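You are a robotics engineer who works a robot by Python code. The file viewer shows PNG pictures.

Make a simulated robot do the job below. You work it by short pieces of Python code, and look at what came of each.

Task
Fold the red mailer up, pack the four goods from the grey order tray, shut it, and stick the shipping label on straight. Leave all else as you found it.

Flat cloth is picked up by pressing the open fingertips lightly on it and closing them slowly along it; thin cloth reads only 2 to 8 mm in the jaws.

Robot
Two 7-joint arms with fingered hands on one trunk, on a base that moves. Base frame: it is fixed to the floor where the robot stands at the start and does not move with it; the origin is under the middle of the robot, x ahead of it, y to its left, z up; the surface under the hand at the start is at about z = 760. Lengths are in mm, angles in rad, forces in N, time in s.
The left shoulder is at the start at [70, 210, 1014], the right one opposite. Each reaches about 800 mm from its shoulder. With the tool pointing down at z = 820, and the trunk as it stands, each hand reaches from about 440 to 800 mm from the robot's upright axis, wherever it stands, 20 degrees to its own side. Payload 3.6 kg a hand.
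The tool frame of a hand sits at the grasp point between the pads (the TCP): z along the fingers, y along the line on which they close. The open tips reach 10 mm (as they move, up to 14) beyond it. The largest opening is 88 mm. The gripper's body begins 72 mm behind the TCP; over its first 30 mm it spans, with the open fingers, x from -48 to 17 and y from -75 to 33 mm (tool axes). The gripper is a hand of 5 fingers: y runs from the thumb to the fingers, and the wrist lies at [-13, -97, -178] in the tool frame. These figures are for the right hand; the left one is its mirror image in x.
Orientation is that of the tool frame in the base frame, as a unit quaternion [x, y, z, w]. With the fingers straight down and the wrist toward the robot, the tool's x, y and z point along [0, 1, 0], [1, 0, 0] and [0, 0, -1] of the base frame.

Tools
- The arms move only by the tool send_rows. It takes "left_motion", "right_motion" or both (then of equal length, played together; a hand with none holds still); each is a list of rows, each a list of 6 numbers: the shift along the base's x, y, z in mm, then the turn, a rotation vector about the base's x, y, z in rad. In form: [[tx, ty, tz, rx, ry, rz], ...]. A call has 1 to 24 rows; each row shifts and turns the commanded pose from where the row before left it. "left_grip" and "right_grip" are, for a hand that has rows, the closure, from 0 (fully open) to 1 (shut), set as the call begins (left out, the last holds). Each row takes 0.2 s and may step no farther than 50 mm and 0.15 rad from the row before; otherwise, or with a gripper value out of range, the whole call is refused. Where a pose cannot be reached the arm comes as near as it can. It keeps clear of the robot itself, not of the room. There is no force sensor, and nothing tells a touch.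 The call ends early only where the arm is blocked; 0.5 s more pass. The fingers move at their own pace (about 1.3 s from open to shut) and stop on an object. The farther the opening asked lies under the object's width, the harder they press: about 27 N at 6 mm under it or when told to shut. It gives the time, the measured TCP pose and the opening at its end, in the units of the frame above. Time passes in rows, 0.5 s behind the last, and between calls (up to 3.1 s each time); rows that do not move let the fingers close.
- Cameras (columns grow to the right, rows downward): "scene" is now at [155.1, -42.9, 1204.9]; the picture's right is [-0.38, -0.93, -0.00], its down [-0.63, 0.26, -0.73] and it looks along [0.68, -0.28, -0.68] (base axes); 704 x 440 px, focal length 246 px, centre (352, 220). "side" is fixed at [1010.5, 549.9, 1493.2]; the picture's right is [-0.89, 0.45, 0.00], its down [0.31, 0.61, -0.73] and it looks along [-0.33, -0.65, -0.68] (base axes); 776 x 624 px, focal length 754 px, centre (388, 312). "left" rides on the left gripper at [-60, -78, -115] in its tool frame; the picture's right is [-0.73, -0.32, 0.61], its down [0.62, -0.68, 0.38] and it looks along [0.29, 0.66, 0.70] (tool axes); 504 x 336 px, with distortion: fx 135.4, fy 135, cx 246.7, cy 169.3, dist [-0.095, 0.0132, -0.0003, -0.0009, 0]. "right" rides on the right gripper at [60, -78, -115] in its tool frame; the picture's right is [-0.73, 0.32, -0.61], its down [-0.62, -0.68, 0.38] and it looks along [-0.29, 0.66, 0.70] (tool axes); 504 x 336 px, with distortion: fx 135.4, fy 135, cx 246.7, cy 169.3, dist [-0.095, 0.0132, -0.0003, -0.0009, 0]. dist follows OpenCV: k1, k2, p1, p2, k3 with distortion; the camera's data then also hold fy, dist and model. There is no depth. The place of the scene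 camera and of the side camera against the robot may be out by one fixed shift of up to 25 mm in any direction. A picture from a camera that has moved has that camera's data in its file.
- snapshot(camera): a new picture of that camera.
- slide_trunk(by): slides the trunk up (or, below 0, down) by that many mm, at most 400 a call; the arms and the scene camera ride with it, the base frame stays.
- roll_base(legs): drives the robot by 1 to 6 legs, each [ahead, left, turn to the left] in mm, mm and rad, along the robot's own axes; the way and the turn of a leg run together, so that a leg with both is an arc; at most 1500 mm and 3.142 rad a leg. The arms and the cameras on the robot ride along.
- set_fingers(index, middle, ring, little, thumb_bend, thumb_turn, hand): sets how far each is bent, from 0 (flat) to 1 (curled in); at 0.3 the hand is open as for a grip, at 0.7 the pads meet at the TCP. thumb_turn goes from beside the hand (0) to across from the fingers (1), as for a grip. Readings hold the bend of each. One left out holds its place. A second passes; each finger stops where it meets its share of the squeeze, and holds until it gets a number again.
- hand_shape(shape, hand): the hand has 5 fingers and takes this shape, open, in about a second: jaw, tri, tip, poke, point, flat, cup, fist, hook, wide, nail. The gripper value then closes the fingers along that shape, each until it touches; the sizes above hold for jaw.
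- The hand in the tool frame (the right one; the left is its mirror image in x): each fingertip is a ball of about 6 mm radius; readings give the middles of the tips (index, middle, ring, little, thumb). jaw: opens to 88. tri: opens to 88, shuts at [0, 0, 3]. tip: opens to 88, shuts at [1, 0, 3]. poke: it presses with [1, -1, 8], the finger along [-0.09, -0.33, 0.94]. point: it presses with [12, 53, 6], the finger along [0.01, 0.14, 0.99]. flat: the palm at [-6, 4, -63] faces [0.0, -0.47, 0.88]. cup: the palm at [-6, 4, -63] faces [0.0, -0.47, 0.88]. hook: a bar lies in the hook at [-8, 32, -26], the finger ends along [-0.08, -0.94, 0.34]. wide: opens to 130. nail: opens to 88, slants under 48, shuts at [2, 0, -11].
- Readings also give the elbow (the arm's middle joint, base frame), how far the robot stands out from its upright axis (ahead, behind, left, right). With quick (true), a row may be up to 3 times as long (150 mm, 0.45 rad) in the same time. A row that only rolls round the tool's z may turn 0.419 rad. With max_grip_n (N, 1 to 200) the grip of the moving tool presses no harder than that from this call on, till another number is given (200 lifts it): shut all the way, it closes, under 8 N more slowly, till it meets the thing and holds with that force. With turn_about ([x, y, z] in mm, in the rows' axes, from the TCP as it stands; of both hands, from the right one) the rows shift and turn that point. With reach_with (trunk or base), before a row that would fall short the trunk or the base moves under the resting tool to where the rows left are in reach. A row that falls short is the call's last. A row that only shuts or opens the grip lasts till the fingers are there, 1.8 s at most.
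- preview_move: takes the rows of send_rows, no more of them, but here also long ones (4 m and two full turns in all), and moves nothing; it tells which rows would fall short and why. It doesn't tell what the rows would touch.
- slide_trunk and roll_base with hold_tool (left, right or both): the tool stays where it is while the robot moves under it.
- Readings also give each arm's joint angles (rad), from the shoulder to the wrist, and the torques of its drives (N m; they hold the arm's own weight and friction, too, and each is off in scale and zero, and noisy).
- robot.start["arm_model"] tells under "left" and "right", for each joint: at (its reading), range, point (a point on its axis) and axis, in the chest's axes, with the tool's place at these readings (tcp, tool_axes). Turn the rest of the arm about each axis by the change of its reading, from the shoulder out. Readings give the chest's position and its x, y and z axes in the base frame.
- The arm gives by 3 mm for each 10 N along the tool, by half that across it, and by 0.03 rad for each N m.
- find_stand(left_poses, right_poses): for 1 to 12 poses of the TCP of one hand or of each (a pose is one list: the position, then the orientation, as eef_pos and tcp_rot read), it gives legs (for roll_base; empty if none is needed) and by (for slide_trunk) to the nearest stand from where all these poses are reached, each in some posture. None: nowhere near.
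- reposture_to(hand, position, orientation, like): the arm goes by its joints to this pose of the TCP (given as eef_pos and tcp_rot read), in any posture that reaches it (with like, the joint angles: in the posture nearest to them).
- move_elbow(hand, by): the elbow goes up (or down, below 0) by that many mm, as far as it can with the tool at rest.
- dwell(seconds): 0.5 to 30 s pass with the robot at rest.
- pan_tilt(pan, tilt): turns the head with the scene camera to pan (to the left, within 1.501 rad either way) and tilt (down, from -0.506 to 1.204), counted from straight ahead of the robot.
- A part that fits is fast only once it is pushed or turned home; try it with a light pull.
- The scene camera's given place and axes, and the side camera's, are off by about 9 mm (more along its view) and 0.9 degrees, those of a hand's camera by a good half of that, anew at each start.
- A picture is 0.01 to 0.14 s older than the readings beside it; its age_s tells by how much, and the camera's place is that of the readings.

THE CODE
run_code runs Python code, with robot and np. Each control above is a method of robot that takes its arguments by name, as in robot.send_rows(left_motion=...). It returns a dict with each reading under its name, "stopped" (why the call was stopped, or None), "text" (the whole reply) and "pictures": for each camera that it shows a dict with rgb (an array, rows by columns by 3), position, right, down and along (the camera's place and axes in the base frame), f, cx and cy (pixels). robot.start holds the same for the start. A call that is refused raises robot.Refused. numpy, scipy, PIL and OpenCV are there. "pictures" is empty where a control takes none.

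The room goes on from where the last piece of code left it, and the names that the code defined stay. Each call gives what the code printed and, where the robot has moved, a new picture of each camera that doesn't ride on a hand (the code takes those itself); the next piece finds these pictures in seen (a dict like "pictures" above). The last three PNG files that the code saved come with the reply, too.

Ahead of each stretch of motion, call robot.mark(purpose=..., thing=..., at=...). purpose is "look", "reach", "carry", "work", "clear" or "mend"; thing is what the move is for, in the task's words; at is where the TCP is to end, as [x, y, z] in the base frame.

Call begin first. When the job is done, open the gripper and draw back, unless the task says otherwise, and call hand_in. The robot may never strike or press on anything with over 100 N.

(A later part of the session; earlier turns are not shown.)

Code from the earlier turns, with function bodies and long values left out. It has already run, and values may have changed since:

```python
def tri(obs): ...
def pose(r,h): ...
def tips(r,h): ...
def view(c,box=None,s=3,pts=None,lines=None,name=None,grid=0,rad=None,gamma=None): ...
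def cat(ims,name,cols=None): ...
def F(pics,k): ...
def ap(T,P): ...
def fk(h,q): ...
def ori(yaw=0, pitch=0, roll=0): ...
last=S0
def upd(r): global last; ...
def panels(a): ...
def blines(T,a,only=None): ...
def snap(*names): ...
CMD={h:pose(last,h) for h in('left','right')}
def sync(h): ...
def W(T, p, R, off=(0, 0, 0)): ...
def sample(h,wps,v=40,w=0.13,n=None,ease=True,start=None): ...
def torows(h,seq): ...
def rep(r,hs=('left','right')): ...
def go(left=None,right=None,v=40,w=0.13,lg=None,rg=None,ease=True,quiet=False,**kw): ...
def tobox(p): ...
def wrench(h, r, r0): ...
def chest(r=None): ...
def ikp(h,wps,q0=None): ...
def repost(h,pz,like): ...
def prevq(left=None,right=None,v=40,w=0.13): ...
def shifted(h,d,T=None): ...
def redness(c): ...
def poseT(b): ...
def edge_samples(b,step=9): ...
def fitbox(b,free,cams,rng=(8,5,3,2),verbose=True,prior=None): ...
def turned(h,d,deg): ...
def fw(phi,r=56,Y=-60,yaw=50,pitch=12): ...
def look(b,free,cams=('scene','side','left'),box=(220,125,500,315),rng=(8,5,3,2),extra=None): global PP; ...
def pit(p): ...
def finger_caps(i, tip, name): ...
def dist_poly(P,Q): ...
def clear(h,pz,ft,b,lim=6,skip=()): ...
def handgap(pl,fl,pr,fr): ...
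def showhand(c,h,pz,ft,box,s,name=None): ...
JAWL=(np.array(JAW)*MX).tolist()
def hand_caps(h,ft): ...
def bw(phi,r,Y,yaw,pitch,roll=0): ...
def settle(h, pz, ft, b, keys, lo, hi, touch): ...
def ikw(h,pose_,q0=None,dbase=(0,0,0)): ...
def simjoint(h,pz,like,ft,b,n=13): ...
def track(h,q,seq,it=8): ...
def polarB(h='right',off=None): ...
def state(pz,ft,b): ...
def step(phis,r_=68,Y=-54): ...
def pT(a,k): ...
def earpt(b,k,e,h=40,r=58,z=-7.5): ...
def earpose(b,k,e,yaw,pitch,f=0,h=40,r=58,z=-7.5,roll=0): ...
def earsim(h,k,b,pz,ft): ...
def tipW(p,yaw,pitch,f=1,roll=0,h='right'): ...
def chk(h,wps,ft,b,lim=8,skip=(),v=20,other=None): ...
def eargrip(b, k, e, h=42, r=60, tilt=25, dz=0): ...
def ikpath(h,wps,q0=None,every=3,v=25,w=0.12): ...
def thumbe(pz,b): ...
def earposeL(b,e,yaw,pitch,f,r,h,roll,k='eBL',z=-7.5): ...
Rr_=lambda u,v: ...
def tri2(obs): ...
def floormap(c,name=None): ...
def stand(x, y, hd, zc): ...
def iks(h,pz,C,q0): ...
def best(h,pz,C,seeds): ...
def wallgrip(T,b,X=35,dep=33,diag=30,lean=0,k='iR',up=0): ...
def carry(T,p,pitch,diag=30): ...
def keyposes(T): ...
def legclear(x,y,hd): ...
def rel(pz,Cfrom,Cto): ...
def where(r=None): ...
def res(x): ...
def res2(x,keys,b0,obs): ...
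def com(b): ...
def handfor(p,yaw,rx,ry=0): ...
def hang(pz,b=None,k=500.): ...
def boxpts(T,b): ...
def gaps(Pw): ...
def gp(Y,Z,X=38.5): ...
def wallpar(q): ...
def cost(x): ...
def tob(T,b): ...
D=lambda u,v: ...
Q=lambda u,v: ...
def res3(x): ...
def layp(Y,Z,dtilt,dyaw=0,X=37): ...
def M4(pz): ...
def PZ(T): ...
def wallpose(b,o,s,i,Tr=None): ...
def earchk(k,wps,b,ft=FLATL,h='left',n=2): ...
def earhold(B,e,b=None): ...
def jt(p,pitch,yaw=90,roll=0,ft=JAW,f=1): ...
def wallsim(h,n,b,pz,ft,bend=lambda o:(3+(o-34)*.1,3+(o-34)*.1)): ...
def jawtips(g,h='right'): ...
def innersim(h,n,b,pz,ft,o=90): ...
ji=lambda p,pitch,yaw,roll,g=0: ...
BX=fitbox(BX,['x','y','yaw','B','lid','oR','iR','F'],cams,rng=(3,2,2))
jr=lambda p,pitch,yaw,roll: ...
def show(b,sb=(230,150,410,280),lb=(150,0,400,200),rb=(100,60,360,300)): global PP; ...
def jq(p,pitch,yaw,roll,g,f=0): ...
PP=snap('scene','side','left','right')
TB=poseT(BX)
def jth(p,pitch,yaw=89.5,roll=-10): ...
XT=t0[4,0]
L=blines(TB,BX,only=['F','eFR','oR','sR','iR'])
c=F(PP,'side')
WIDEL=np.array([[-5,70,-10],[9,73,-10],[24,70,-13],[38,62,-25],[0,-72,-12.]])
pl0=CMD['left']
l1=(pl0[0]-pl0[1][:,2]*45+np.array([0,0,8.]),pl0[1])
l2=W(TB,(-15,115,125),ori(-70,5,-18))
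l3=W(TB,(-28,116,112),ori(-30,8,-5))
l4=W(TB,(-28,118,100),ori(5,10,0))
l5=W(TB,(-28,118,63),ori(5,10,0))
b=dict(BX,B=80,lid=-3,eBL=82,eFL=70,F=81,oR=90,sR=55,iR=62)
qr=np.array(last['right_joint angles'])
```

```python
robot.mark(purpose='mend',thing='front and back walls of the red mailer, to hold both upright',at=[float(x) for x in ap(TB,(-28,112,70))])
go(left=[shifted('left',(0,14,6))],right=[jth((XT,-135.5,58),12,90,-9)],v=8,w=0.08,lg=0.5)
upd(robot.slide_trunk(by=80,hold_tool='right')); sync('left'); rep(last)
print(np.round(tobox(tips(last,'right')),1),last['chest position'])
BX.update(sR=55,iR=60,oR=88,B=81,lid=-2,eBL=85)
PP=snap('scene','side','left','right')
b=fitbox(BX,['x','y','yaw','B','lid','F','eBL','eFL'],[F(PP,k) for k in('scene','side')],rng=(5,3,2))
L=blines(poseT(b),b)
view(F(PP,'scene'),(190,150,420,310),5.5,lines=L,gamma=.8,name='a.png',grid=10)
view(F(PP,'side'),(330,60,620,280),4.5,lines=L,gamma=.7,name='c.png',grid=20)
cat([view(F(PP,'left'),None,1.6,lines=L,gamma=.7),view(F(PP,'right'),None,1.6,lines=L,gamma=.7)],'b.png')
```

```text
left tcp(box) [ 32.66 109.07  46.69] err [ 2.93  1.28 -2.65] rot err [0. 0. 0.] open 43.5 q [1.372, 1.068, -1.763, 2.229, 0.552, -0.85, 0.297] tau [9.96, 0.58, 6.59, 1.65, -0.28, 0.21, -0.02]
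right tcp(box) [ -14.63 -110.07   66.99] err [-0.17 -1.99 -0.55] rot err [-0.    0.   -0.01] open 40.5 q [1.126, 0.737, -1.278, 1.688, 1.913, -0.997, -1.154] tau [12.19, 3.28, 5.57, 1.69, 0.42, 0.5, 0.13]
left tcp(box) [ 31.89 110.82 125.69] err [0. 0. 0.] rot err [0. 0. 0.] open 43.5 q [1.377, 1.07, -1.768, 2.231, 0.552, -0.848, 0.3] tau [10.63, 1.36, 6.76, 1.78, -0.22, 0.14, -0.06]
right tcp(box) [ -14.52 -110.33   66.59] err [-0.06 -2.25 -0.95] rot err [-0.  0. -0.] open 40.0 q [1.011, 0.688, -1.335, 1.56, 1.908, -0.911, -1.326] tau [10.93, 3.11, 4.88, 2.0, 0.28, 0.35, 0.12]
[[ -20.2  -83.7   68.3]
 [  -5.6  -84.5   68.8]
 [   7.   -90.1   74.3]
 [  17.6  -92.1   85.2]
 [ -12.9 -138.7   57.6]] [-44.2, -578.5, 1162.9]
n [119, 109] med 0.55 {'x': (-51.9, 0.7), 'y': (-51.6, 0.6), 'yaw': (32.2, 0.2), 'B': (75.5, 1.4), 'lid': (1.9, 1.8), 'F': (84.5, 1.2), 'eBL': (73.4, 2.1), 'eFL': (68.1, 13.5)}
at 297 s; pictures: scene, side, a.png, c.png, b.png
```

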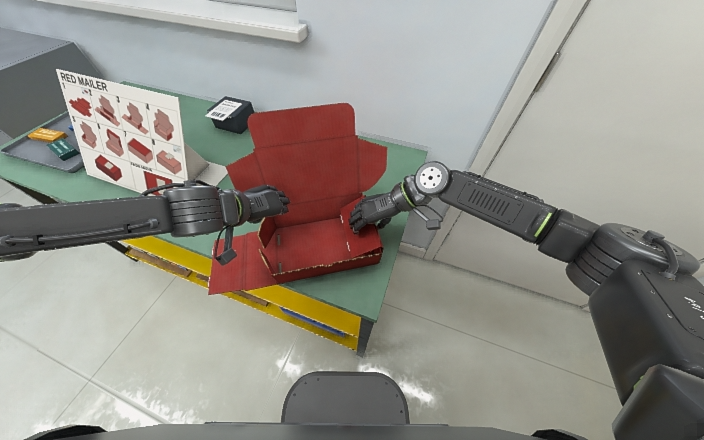

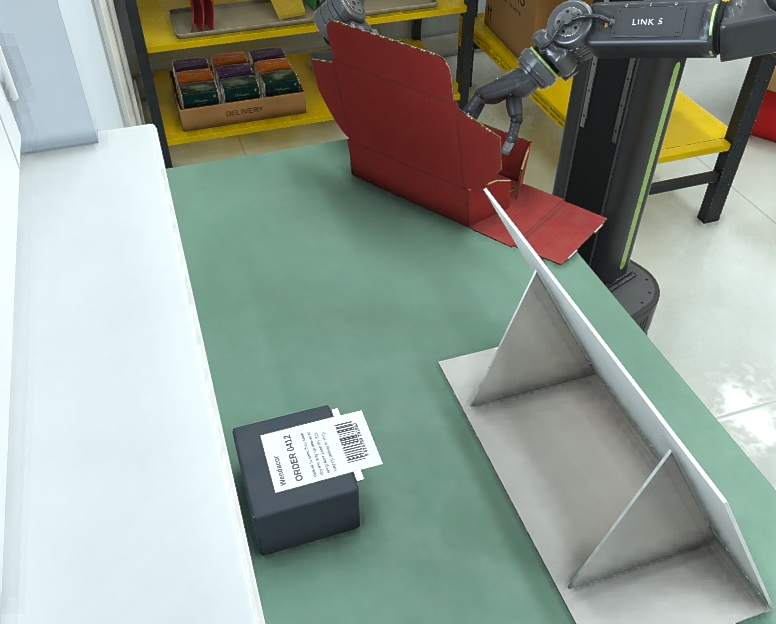

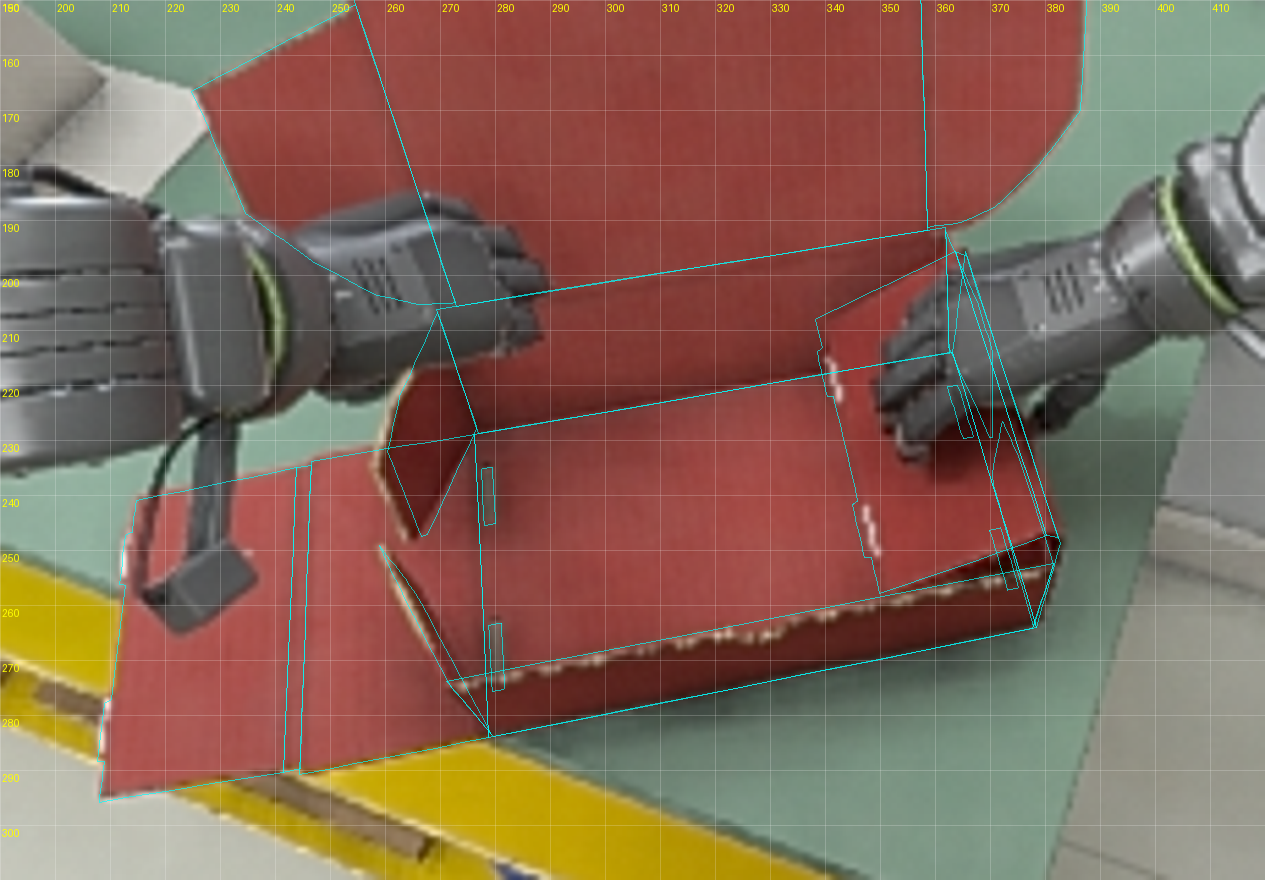

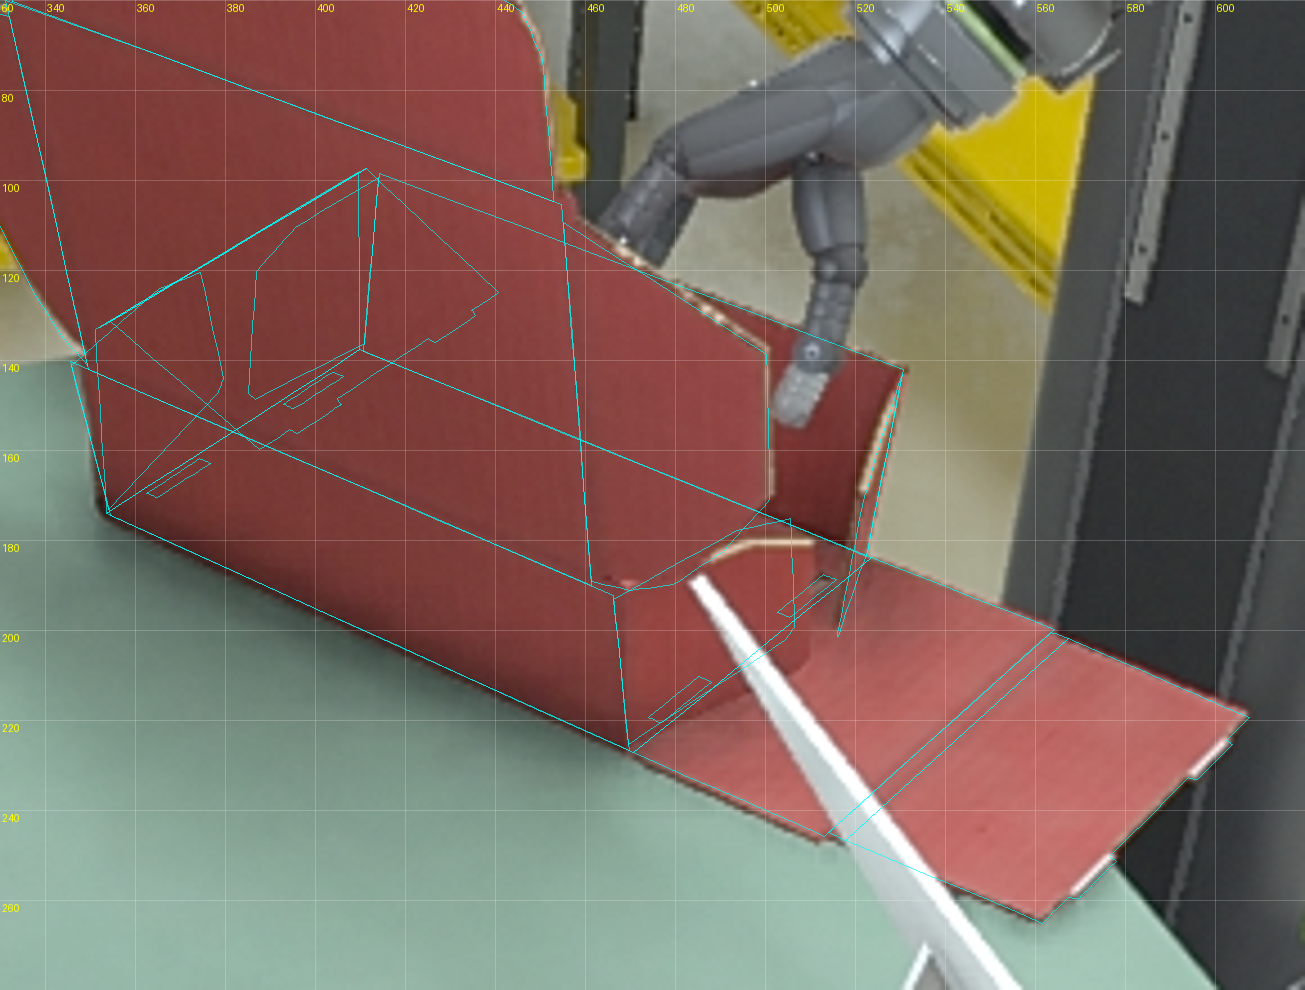

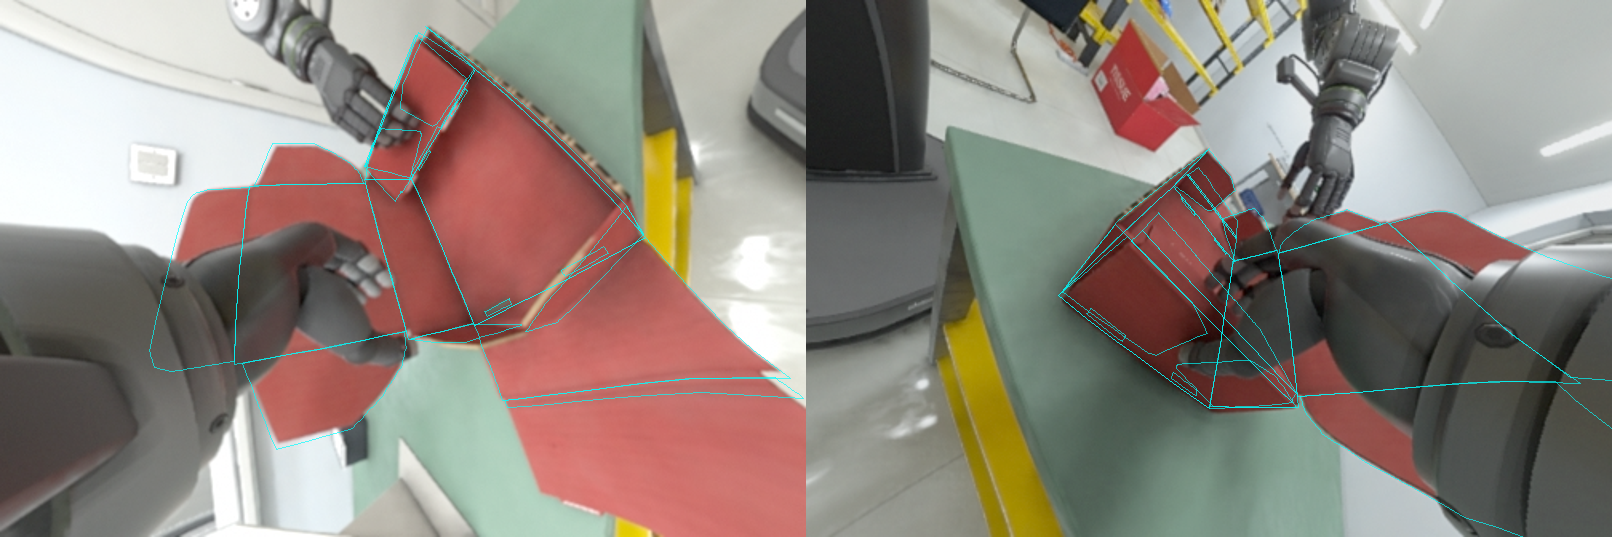

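```python
P=snap('scene','side','left','right')
view(P['scene'],s=2,name='a.png'); view(P['side'],s=1.6,name='b.png')
cat([view(P['left'],s=1.8),view(P['right'],s=1.8)],'c.png')
print({k:last[k] for k in last if k not in('pictures','text')})
```

```text
{'stopped': None, 'clock': 297.1, 'left_eef_pos': [394.0, -318.0, 885.9], 'left_tcp_rot': [0.906, 0.327, 0.246, -0.106], 'left_opening': 43.5, 'left_shape': 'jaw', 'left_bend': [0.5, 0.5, 0.5, 0.5, 0.5, 1.0], 'left_fingertips': [[-5.2, 26.4, 4.4], [9.1, 27.9, 3.6], [22.4, 27.9, 0.5], [34.4, 30.6, -10.6], [0.0, -29.3, 2.2]], 'left_joint angles': [1.377, 1.07, -1.768, 2.231, 0.552, -0.848, 0.3], 'left_joint torques': [10.63, 1.36, 6.76, 1.78, -0.22, 0.14, -0.06], 'left_elbow': [96.9, -79.2, 1126.5], 'right_eef_pos': [439.7, -539.3, 826.8], 'right_tcp_rot': [-0.209, 0.969, 0.117, 0.054], 'right_opening': 40.0, 'right_shape': 'jaw', 'right_bend': [0.52, 0.52, 0.57, 0.58, 0.5, 1.0], 'right_fingertips': [[5.4, 26.6, 3.0], [-9.1, 25.5, 4.5], [-22.4, 20.7, 0.0], [-34.6, 20.7, -9.4], [-0.3, -29.6, 3.1]], 'right_joint angles': [1.011, 0.688, -1.335, 1.56, 1.908, -0.911, -1.326], 'right_joint torques': [10.93, 3.11, 4.88, 2.0, 0.28, 0.35, 0.12], 'right_elbow': [308.9, -902.4, 1034.8], 'trunk travel left (down, up)': [-699.0, 241.0], 'robot x, y, heading': [-47.7, -580.1, 0.193], 'stands out': [555.0, 267.0, 531.0, 456.0], 'chest position': [-44.2, -578.5, 1162.9], 'chest axes': [[0.9816, 0.191, -0.0025], [-0.191, 0.9816, -0.0002], [0.0025, 0.0007, 1.0]], 'head pan, tilt': [-0.002, 0.949]}
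at 297 s; pictures: a.png, b.png, c.png
```

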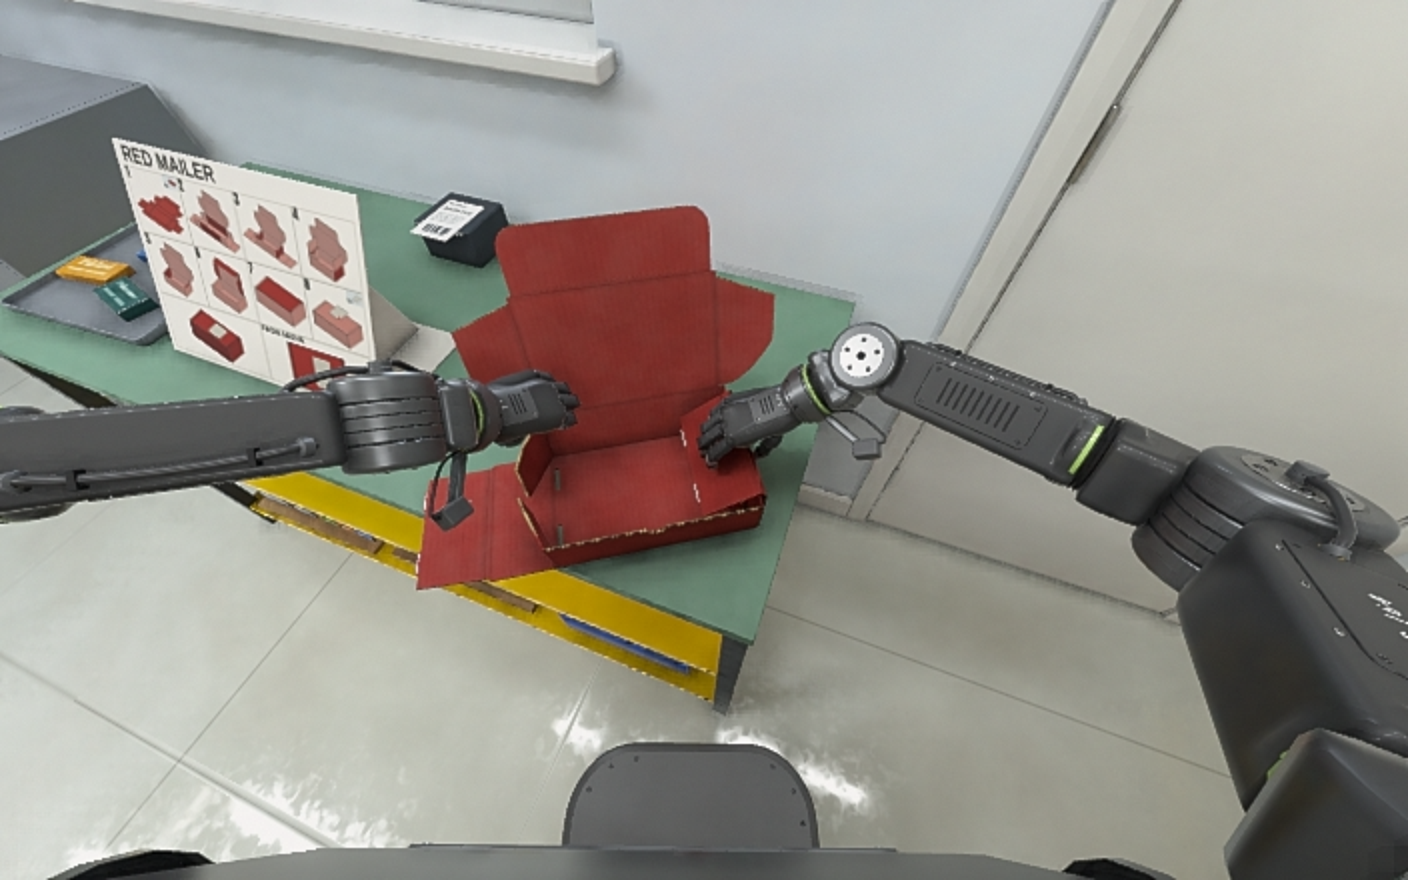

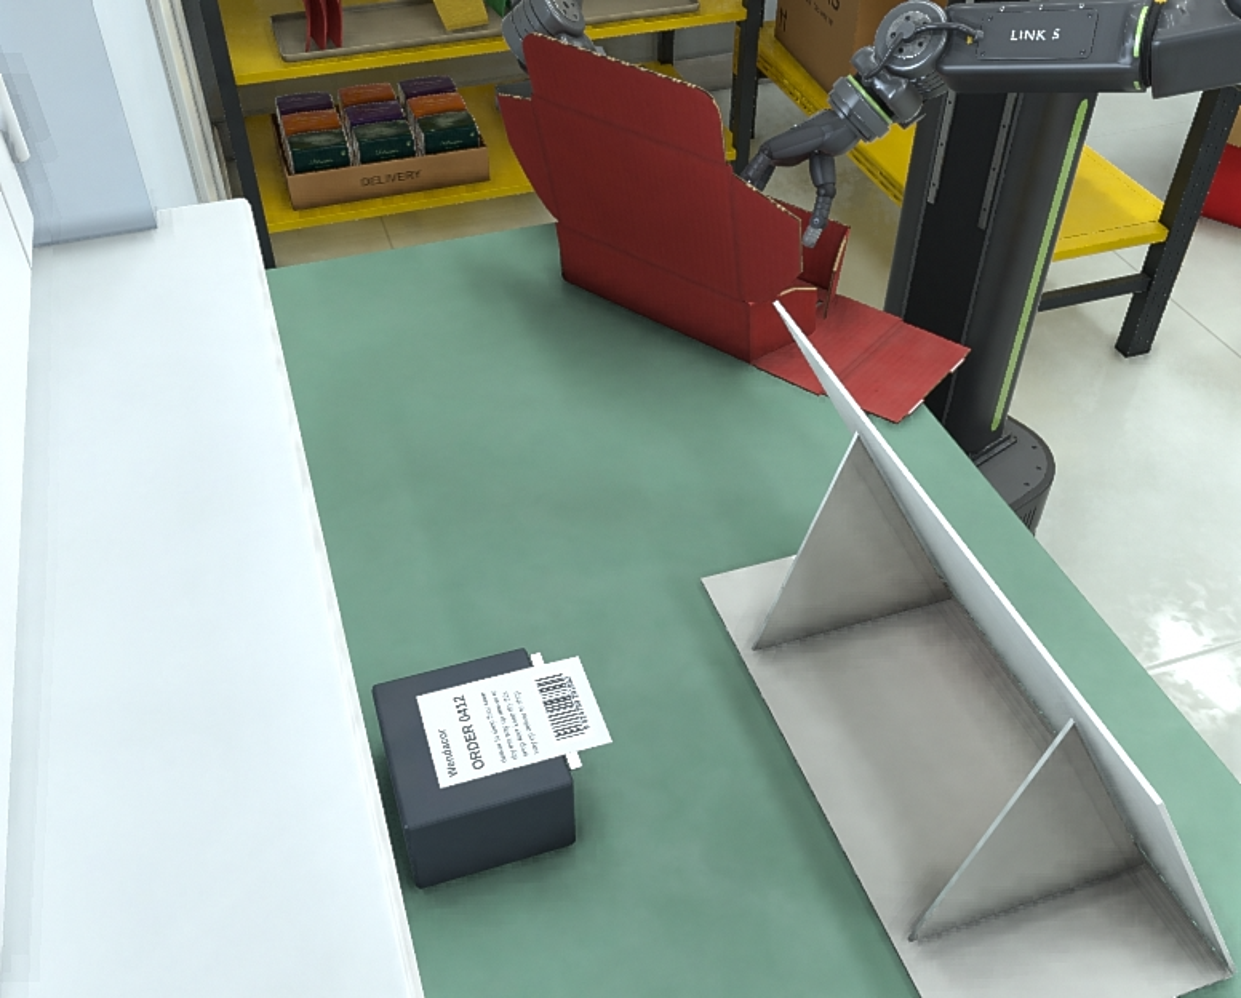

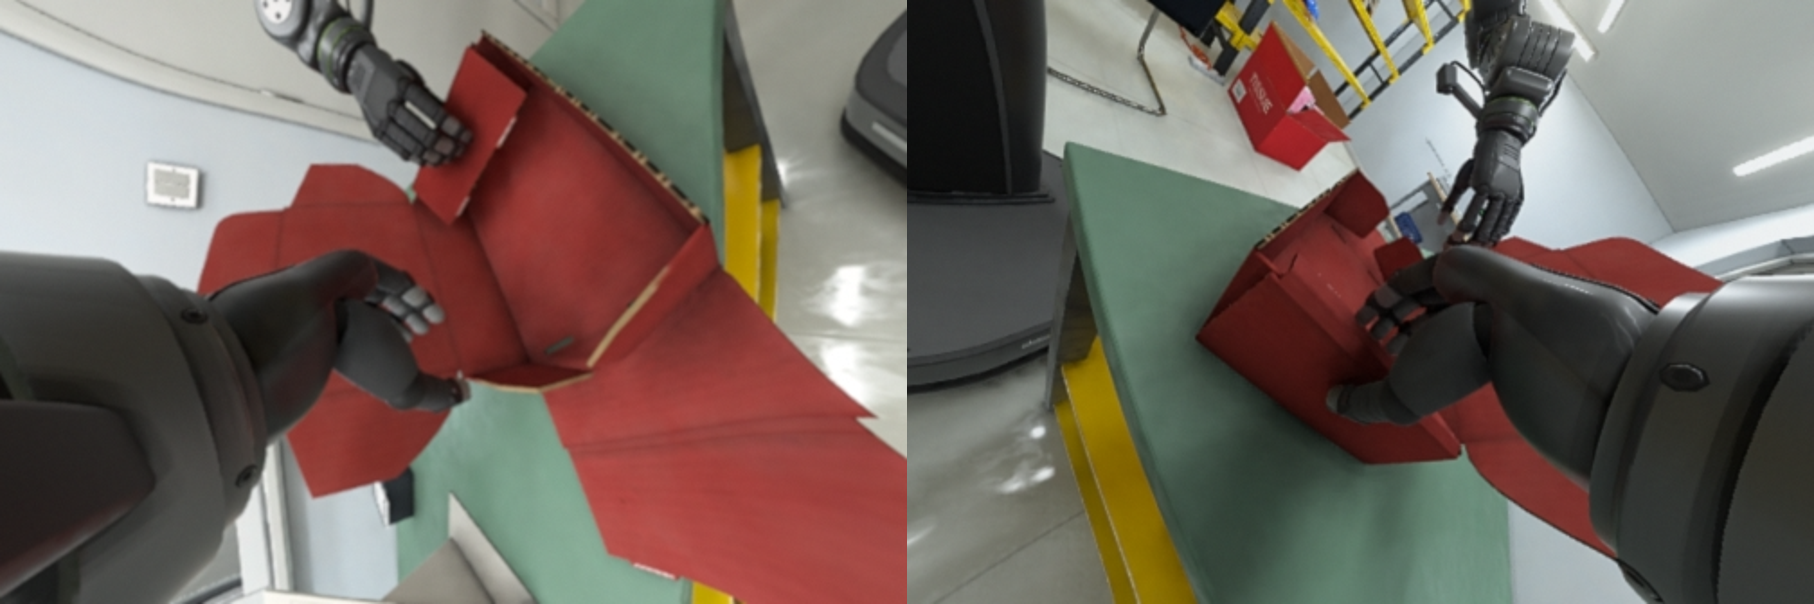

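```python
b=dict(BX); b.update(B=77,eBL=67,eFL=70,F=81.5,sR=55,iR=60)
PP=snap('scene','side','left','right')
b2=fitbox(b,['x','y','yaw','F','B','eFL','eBL','lid','dL','oL'],[F(PP,'scene'),F(PP,'side')],rng=(5,3,2))
b3=fitbox(b2,['F','B','eFL','eBL','lid'],[F(PP,'scene'),F(PP,'side'),F(PP,'left')],rng=(5,3,2))
L=blines(poseT(b3),b3)
view(F(PP,'scene'),(200,170,410,305),6,lines=L,name='a.png',gamma=.8)
view(F(PP,'left'),(200,10,504,300),4,lines=L,name='b.png',gamma=.7)
view(F(PP,'side'),(300,10,620,280),4,lines=L,name='c.png',gamma=.8)
for bb in (b2,b3): print(np.round(panels(bb)['eBL'],1),np.round(panels(bb)['eFL'],1))
```

```text
n [121, 121] med 0.5 {'x': (-51.8, 0.7), 'y': (-51.5, 0.6), 'yaw': (32.2, 0.2), 'F': (84.3, 1.1), 'B': (75.2, 1.3), 'eFL': (64.6, 0.8), 'eBL': (73.4, 1.9), 'lid': (2.3, 1.7), 'dL': (6.4, 2.5), 'oL': (1.0, 0.4)}
n [120, 119, 174] med 0.7 {'F': (84.9, 0.2), 'B': (73.2, 1.0), 'eFL': (64.4, 0.8), 'eBL': (76.2, 1.2), 'lid': (5.0, 1.5)}
[[ 82.4 123.    3.4]
 [ 14.8 143.9  21.2]
 [ 11.1 145.3  26.3]
 [ 24.9 145.3  78.5]
 [ 50.  138.4  83.3]
 [101.3 123.   74.9]] [[-81.8 123.    3.5]
 [-16.2 154.3  10. ]
 [-12.1 156.4  14.4]
 [-17.3 156.4  67.2]
 [-40.  146.1  76. ]
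 [-89.  123.   76.1]]
[[ 82.5 123.    3.4]
 [ 14.6 140.4  23.9]
 [ 11.1 141.6  29.1]
 [ 26.8 141.6  80.8]
 [ 52.3 135.8  84.6]
 [103.9 123.   74.2]] [[-81.8 123.    3.5]
 [-16.2 154.5   9.3]
 [-12.1 156.7  13.7]
 [-16.8 156.7  66.5]
 [-39.3 146.3  75.5]
 [-88.3 123.   76.2]]
at 297 s; pictures: a.png, b.png, c.png
```

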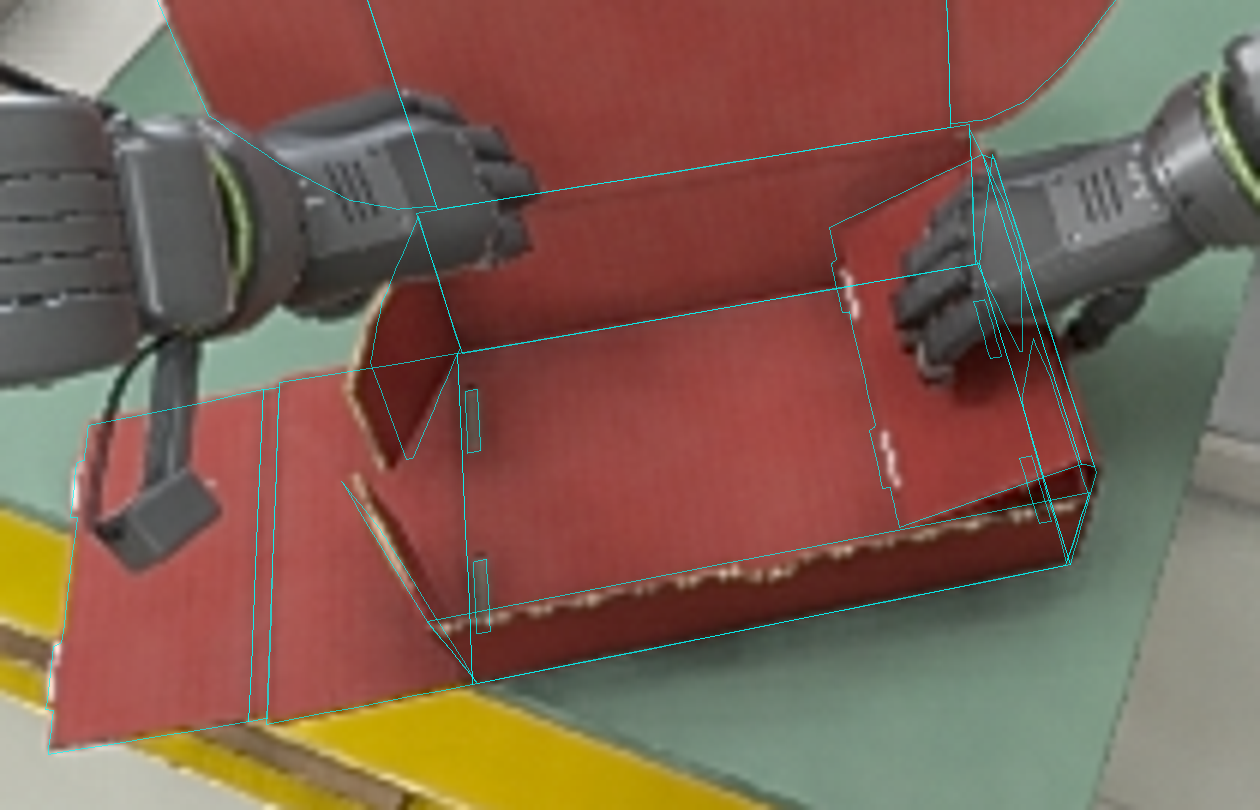

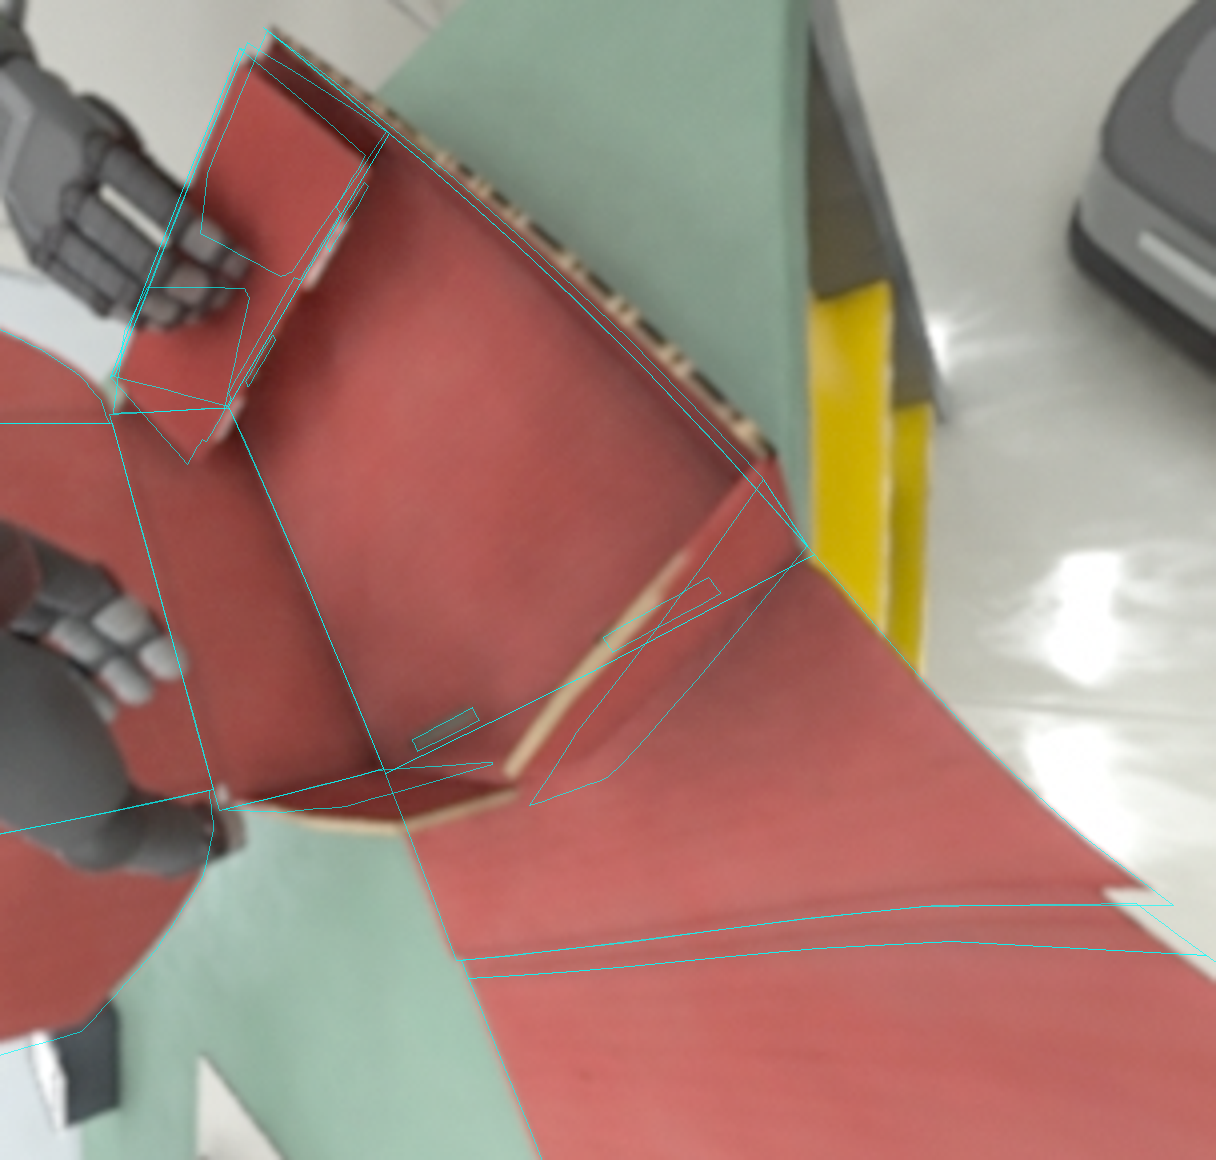

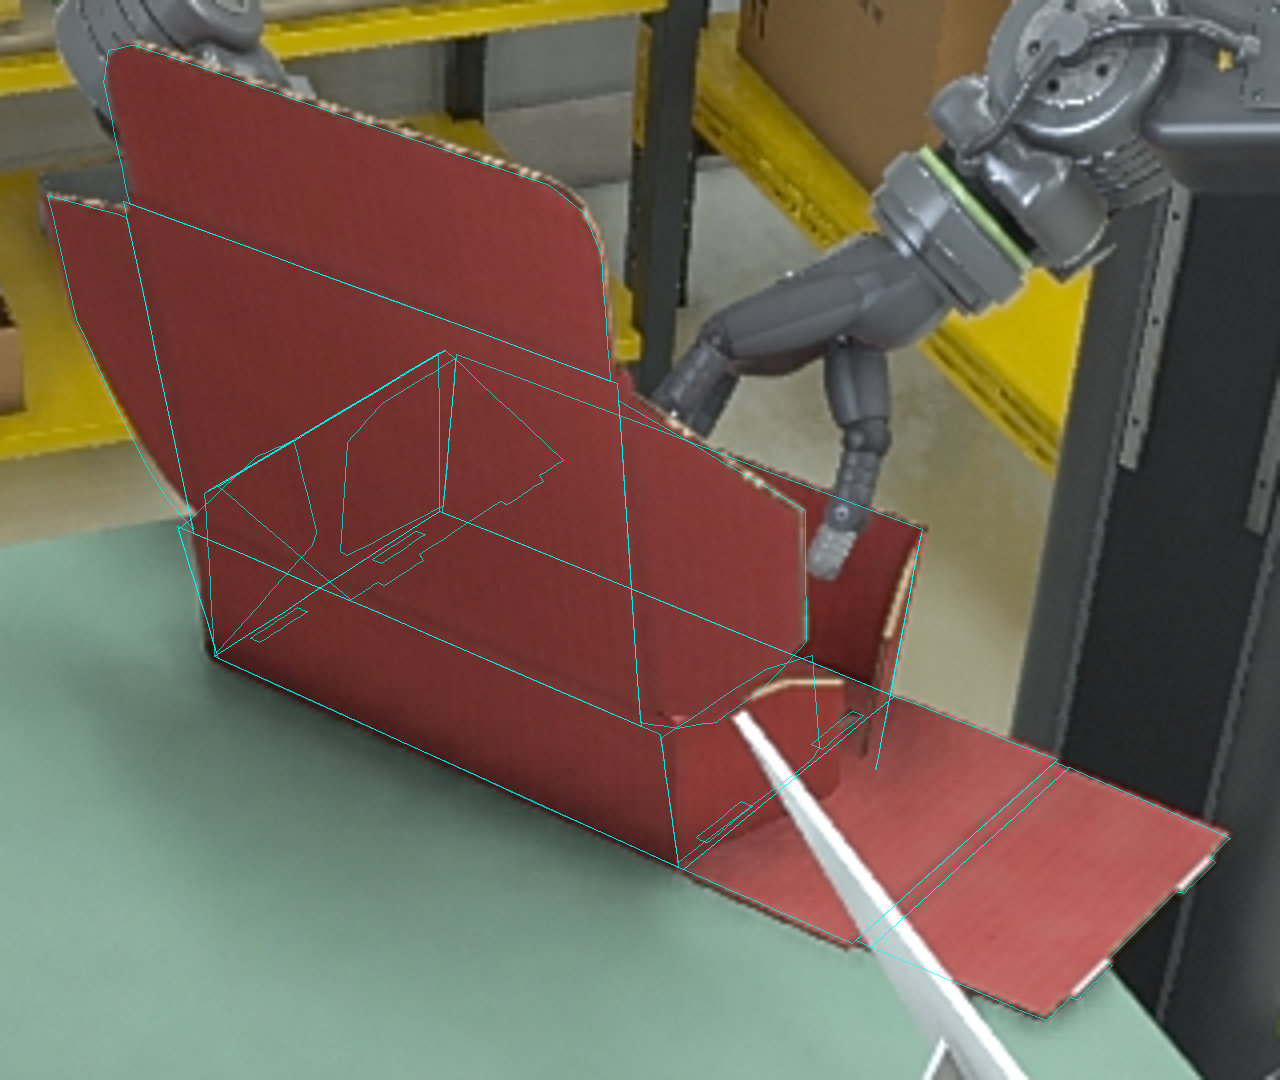

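```python
cs=[F(PP,k) for k in('scene','left','side')]
pts={'bcorner':[(258.5,232.7),(300.5,217.5),(497.5,180.5)],'bend':[(264.5,247.8),(328.8,208.3),(510.5,180.5)],'fend':[(259.2,249.2),(327.5,203.8),(521.8,169.3)],'Ftop':[(273.8,274.5),(392,123.8),(530.5,141.8)]}
for k,v in pts.items():
    try:
        o=tri(list(zip(cs,v)))
    except Exception as e:
        print(e); break
    print(k,tobox(o[0]),o[1:])
```

```text
not enough values to unpack (expected 3, got 2)
at 297 s; pictures: none, as the robot has not moved
```

```python
for k,v in pts.items():
    o=tri([(c,*uv) for c,uv in zip(cs,v)]); print(k,tobox(o[0]),np.round(o[1],1))
b=dict(b2); b.update(B=78,eBL=66,eFL=70,F=81.5,lid=-1,y=-49)
print(np.round(panels(b)['eBL'],1),np.round(panels(b)['eFL'],1))
def lth(p,yaw,pitch,roll,ft=None): return W(TB,np.array(p,float),ori(yaw,pitch,roll),(WIDEL if ft is None else ft)[4])
for yaw,pitch,roll in[(0,10,-22),(5,8,-22),(5,8,-15),(0,8,-15)]:
    pz=lth((-99,116,62),yaw,pitch,roll); print(yaw,pitch,roll,np.round(tobox(pz[0]+WIDEL@pz[1].T)).tolist()); ikp('left',[pz],last['left_joint angles'])
```

```text
bcorner [ 26.79 144.03  67.81] [ 5.5  7.3 11.2]
bend [ -6.97 142.42  51.71] [2.1 7.  5.4]
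fend [-21.15 146.45  70.71] [0.6 0.9 0.3]
Ftop [-94.22 116.27  76.43] [1.8 0.6 1.5]
[[ 82.2 123.    3.4]
 [ 17.  152.7  17.3]
 [ 13.4 154.7  22.2]
 [ 24.6 154.7  75. ]
 [ 48.3 145.   81.2]
 [ 97.6 123.   75.8]] [[-82.  123.    3.5]
 [-14.2 148.   13.6]
 [-10.1 149.7  18.3]
 [-18.  149.7  70.7]
 [-41.9 141.5  78.2]
 [-92.8 123.   75.7]]
0 10 -22 [[41.0, 120.0, 85.0], [44.0, 133.0, 80.0], [41.0, 148.0, 77.0], [31.0, 165.0, 81.0], [-99.0, 116.0, 62.0]]
ep   0 er 0.00 mg 0.19 [ 0.31  1.02 -0.98  2.32 -0.03 -1.12  1.72] elbow [-239.  465.  234.] wrist [-152.  187.  205.]
5 8 -22 [[41.0, 130.0, 80.0], [43.0, 144.0, 76.0], [38.0, 158.0, 72.0], [27.0, 174.0, 77.0], [-99.0, 116.0, 62.0]]
ep   0 er 0.00 mg 0.19 [ 0.3   1.   -0.97  2.32 -0.02 -1.19  1.75] elbow [-239.  462.  229.] wrist [-153.  184.  206.]
5 8 -15 [[41.0, 128.0, 80.0], [43.0, 142.0, 77.0], [38.0, 157.0, 76.0], [27.0, 172.0, 83.0], [-99.0, 116.0, 62.0]]
ep   0 er 0.00 mg 0.07 [ 0.44  0.97 -1.09  2.32  0.01 -1.34  1.7 ] elbow [-217.  450.  231.] wrist [-151.  165.  214.]
0 8 -15 [[42.0, 116.0, 80.0], [45.0, 129.0, 77.0], [41.0, 145.0, 76.0], [32.0, 161.0, 83.0], [-99.0, 116.0, 62.0]]
ep   0 er 0.00 mg 0.15 [ 0.49  0.99 -1.14  2.31  0.04 -1.26  1.67] elbow [-212.  454.  241.] wrist [-147.  170.  214.]
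at 297 s; pictures: none, as the robot has not moved
```

```python
o=tri([(c,*uv) for c,uv in zip(cs,[(258.5,232.7),(300.5,217.5),(510.5,180.5)])]); print(tobox(o[0]),np.round(o[1],1))
o=tri([(cs[1],260,211.3),(cs[2],497.5,180.5)]); print(tobox(o[0]),np.round(o[1],1))
o=tri([(cs[0],264.5,247.8),(cs[1],328.8,208.3)]); print(tobox(o[0]),np.round(o[1],1))
b.update(y=-50.5,x=-51.6,yaw=32.2)
show(b,sb=(240,190,400,290),lb=(220,100,420,250),rb=(100,80,360,280))
view(F(PP,'side'),(440,110,580,230),8,lines=blines(poseT(b),b),name='c.png',gamma=.7)
```

```text
[ 20.62 149.34  71.22] [4.1 3.3 1.8]
[ 53.78 136.3   90.53] [10.8 10.8]
[ 10.86 148.69  21.1 ] [0.3 0.3]
at 297 s; pictures: a.png, b.png, c.png
```

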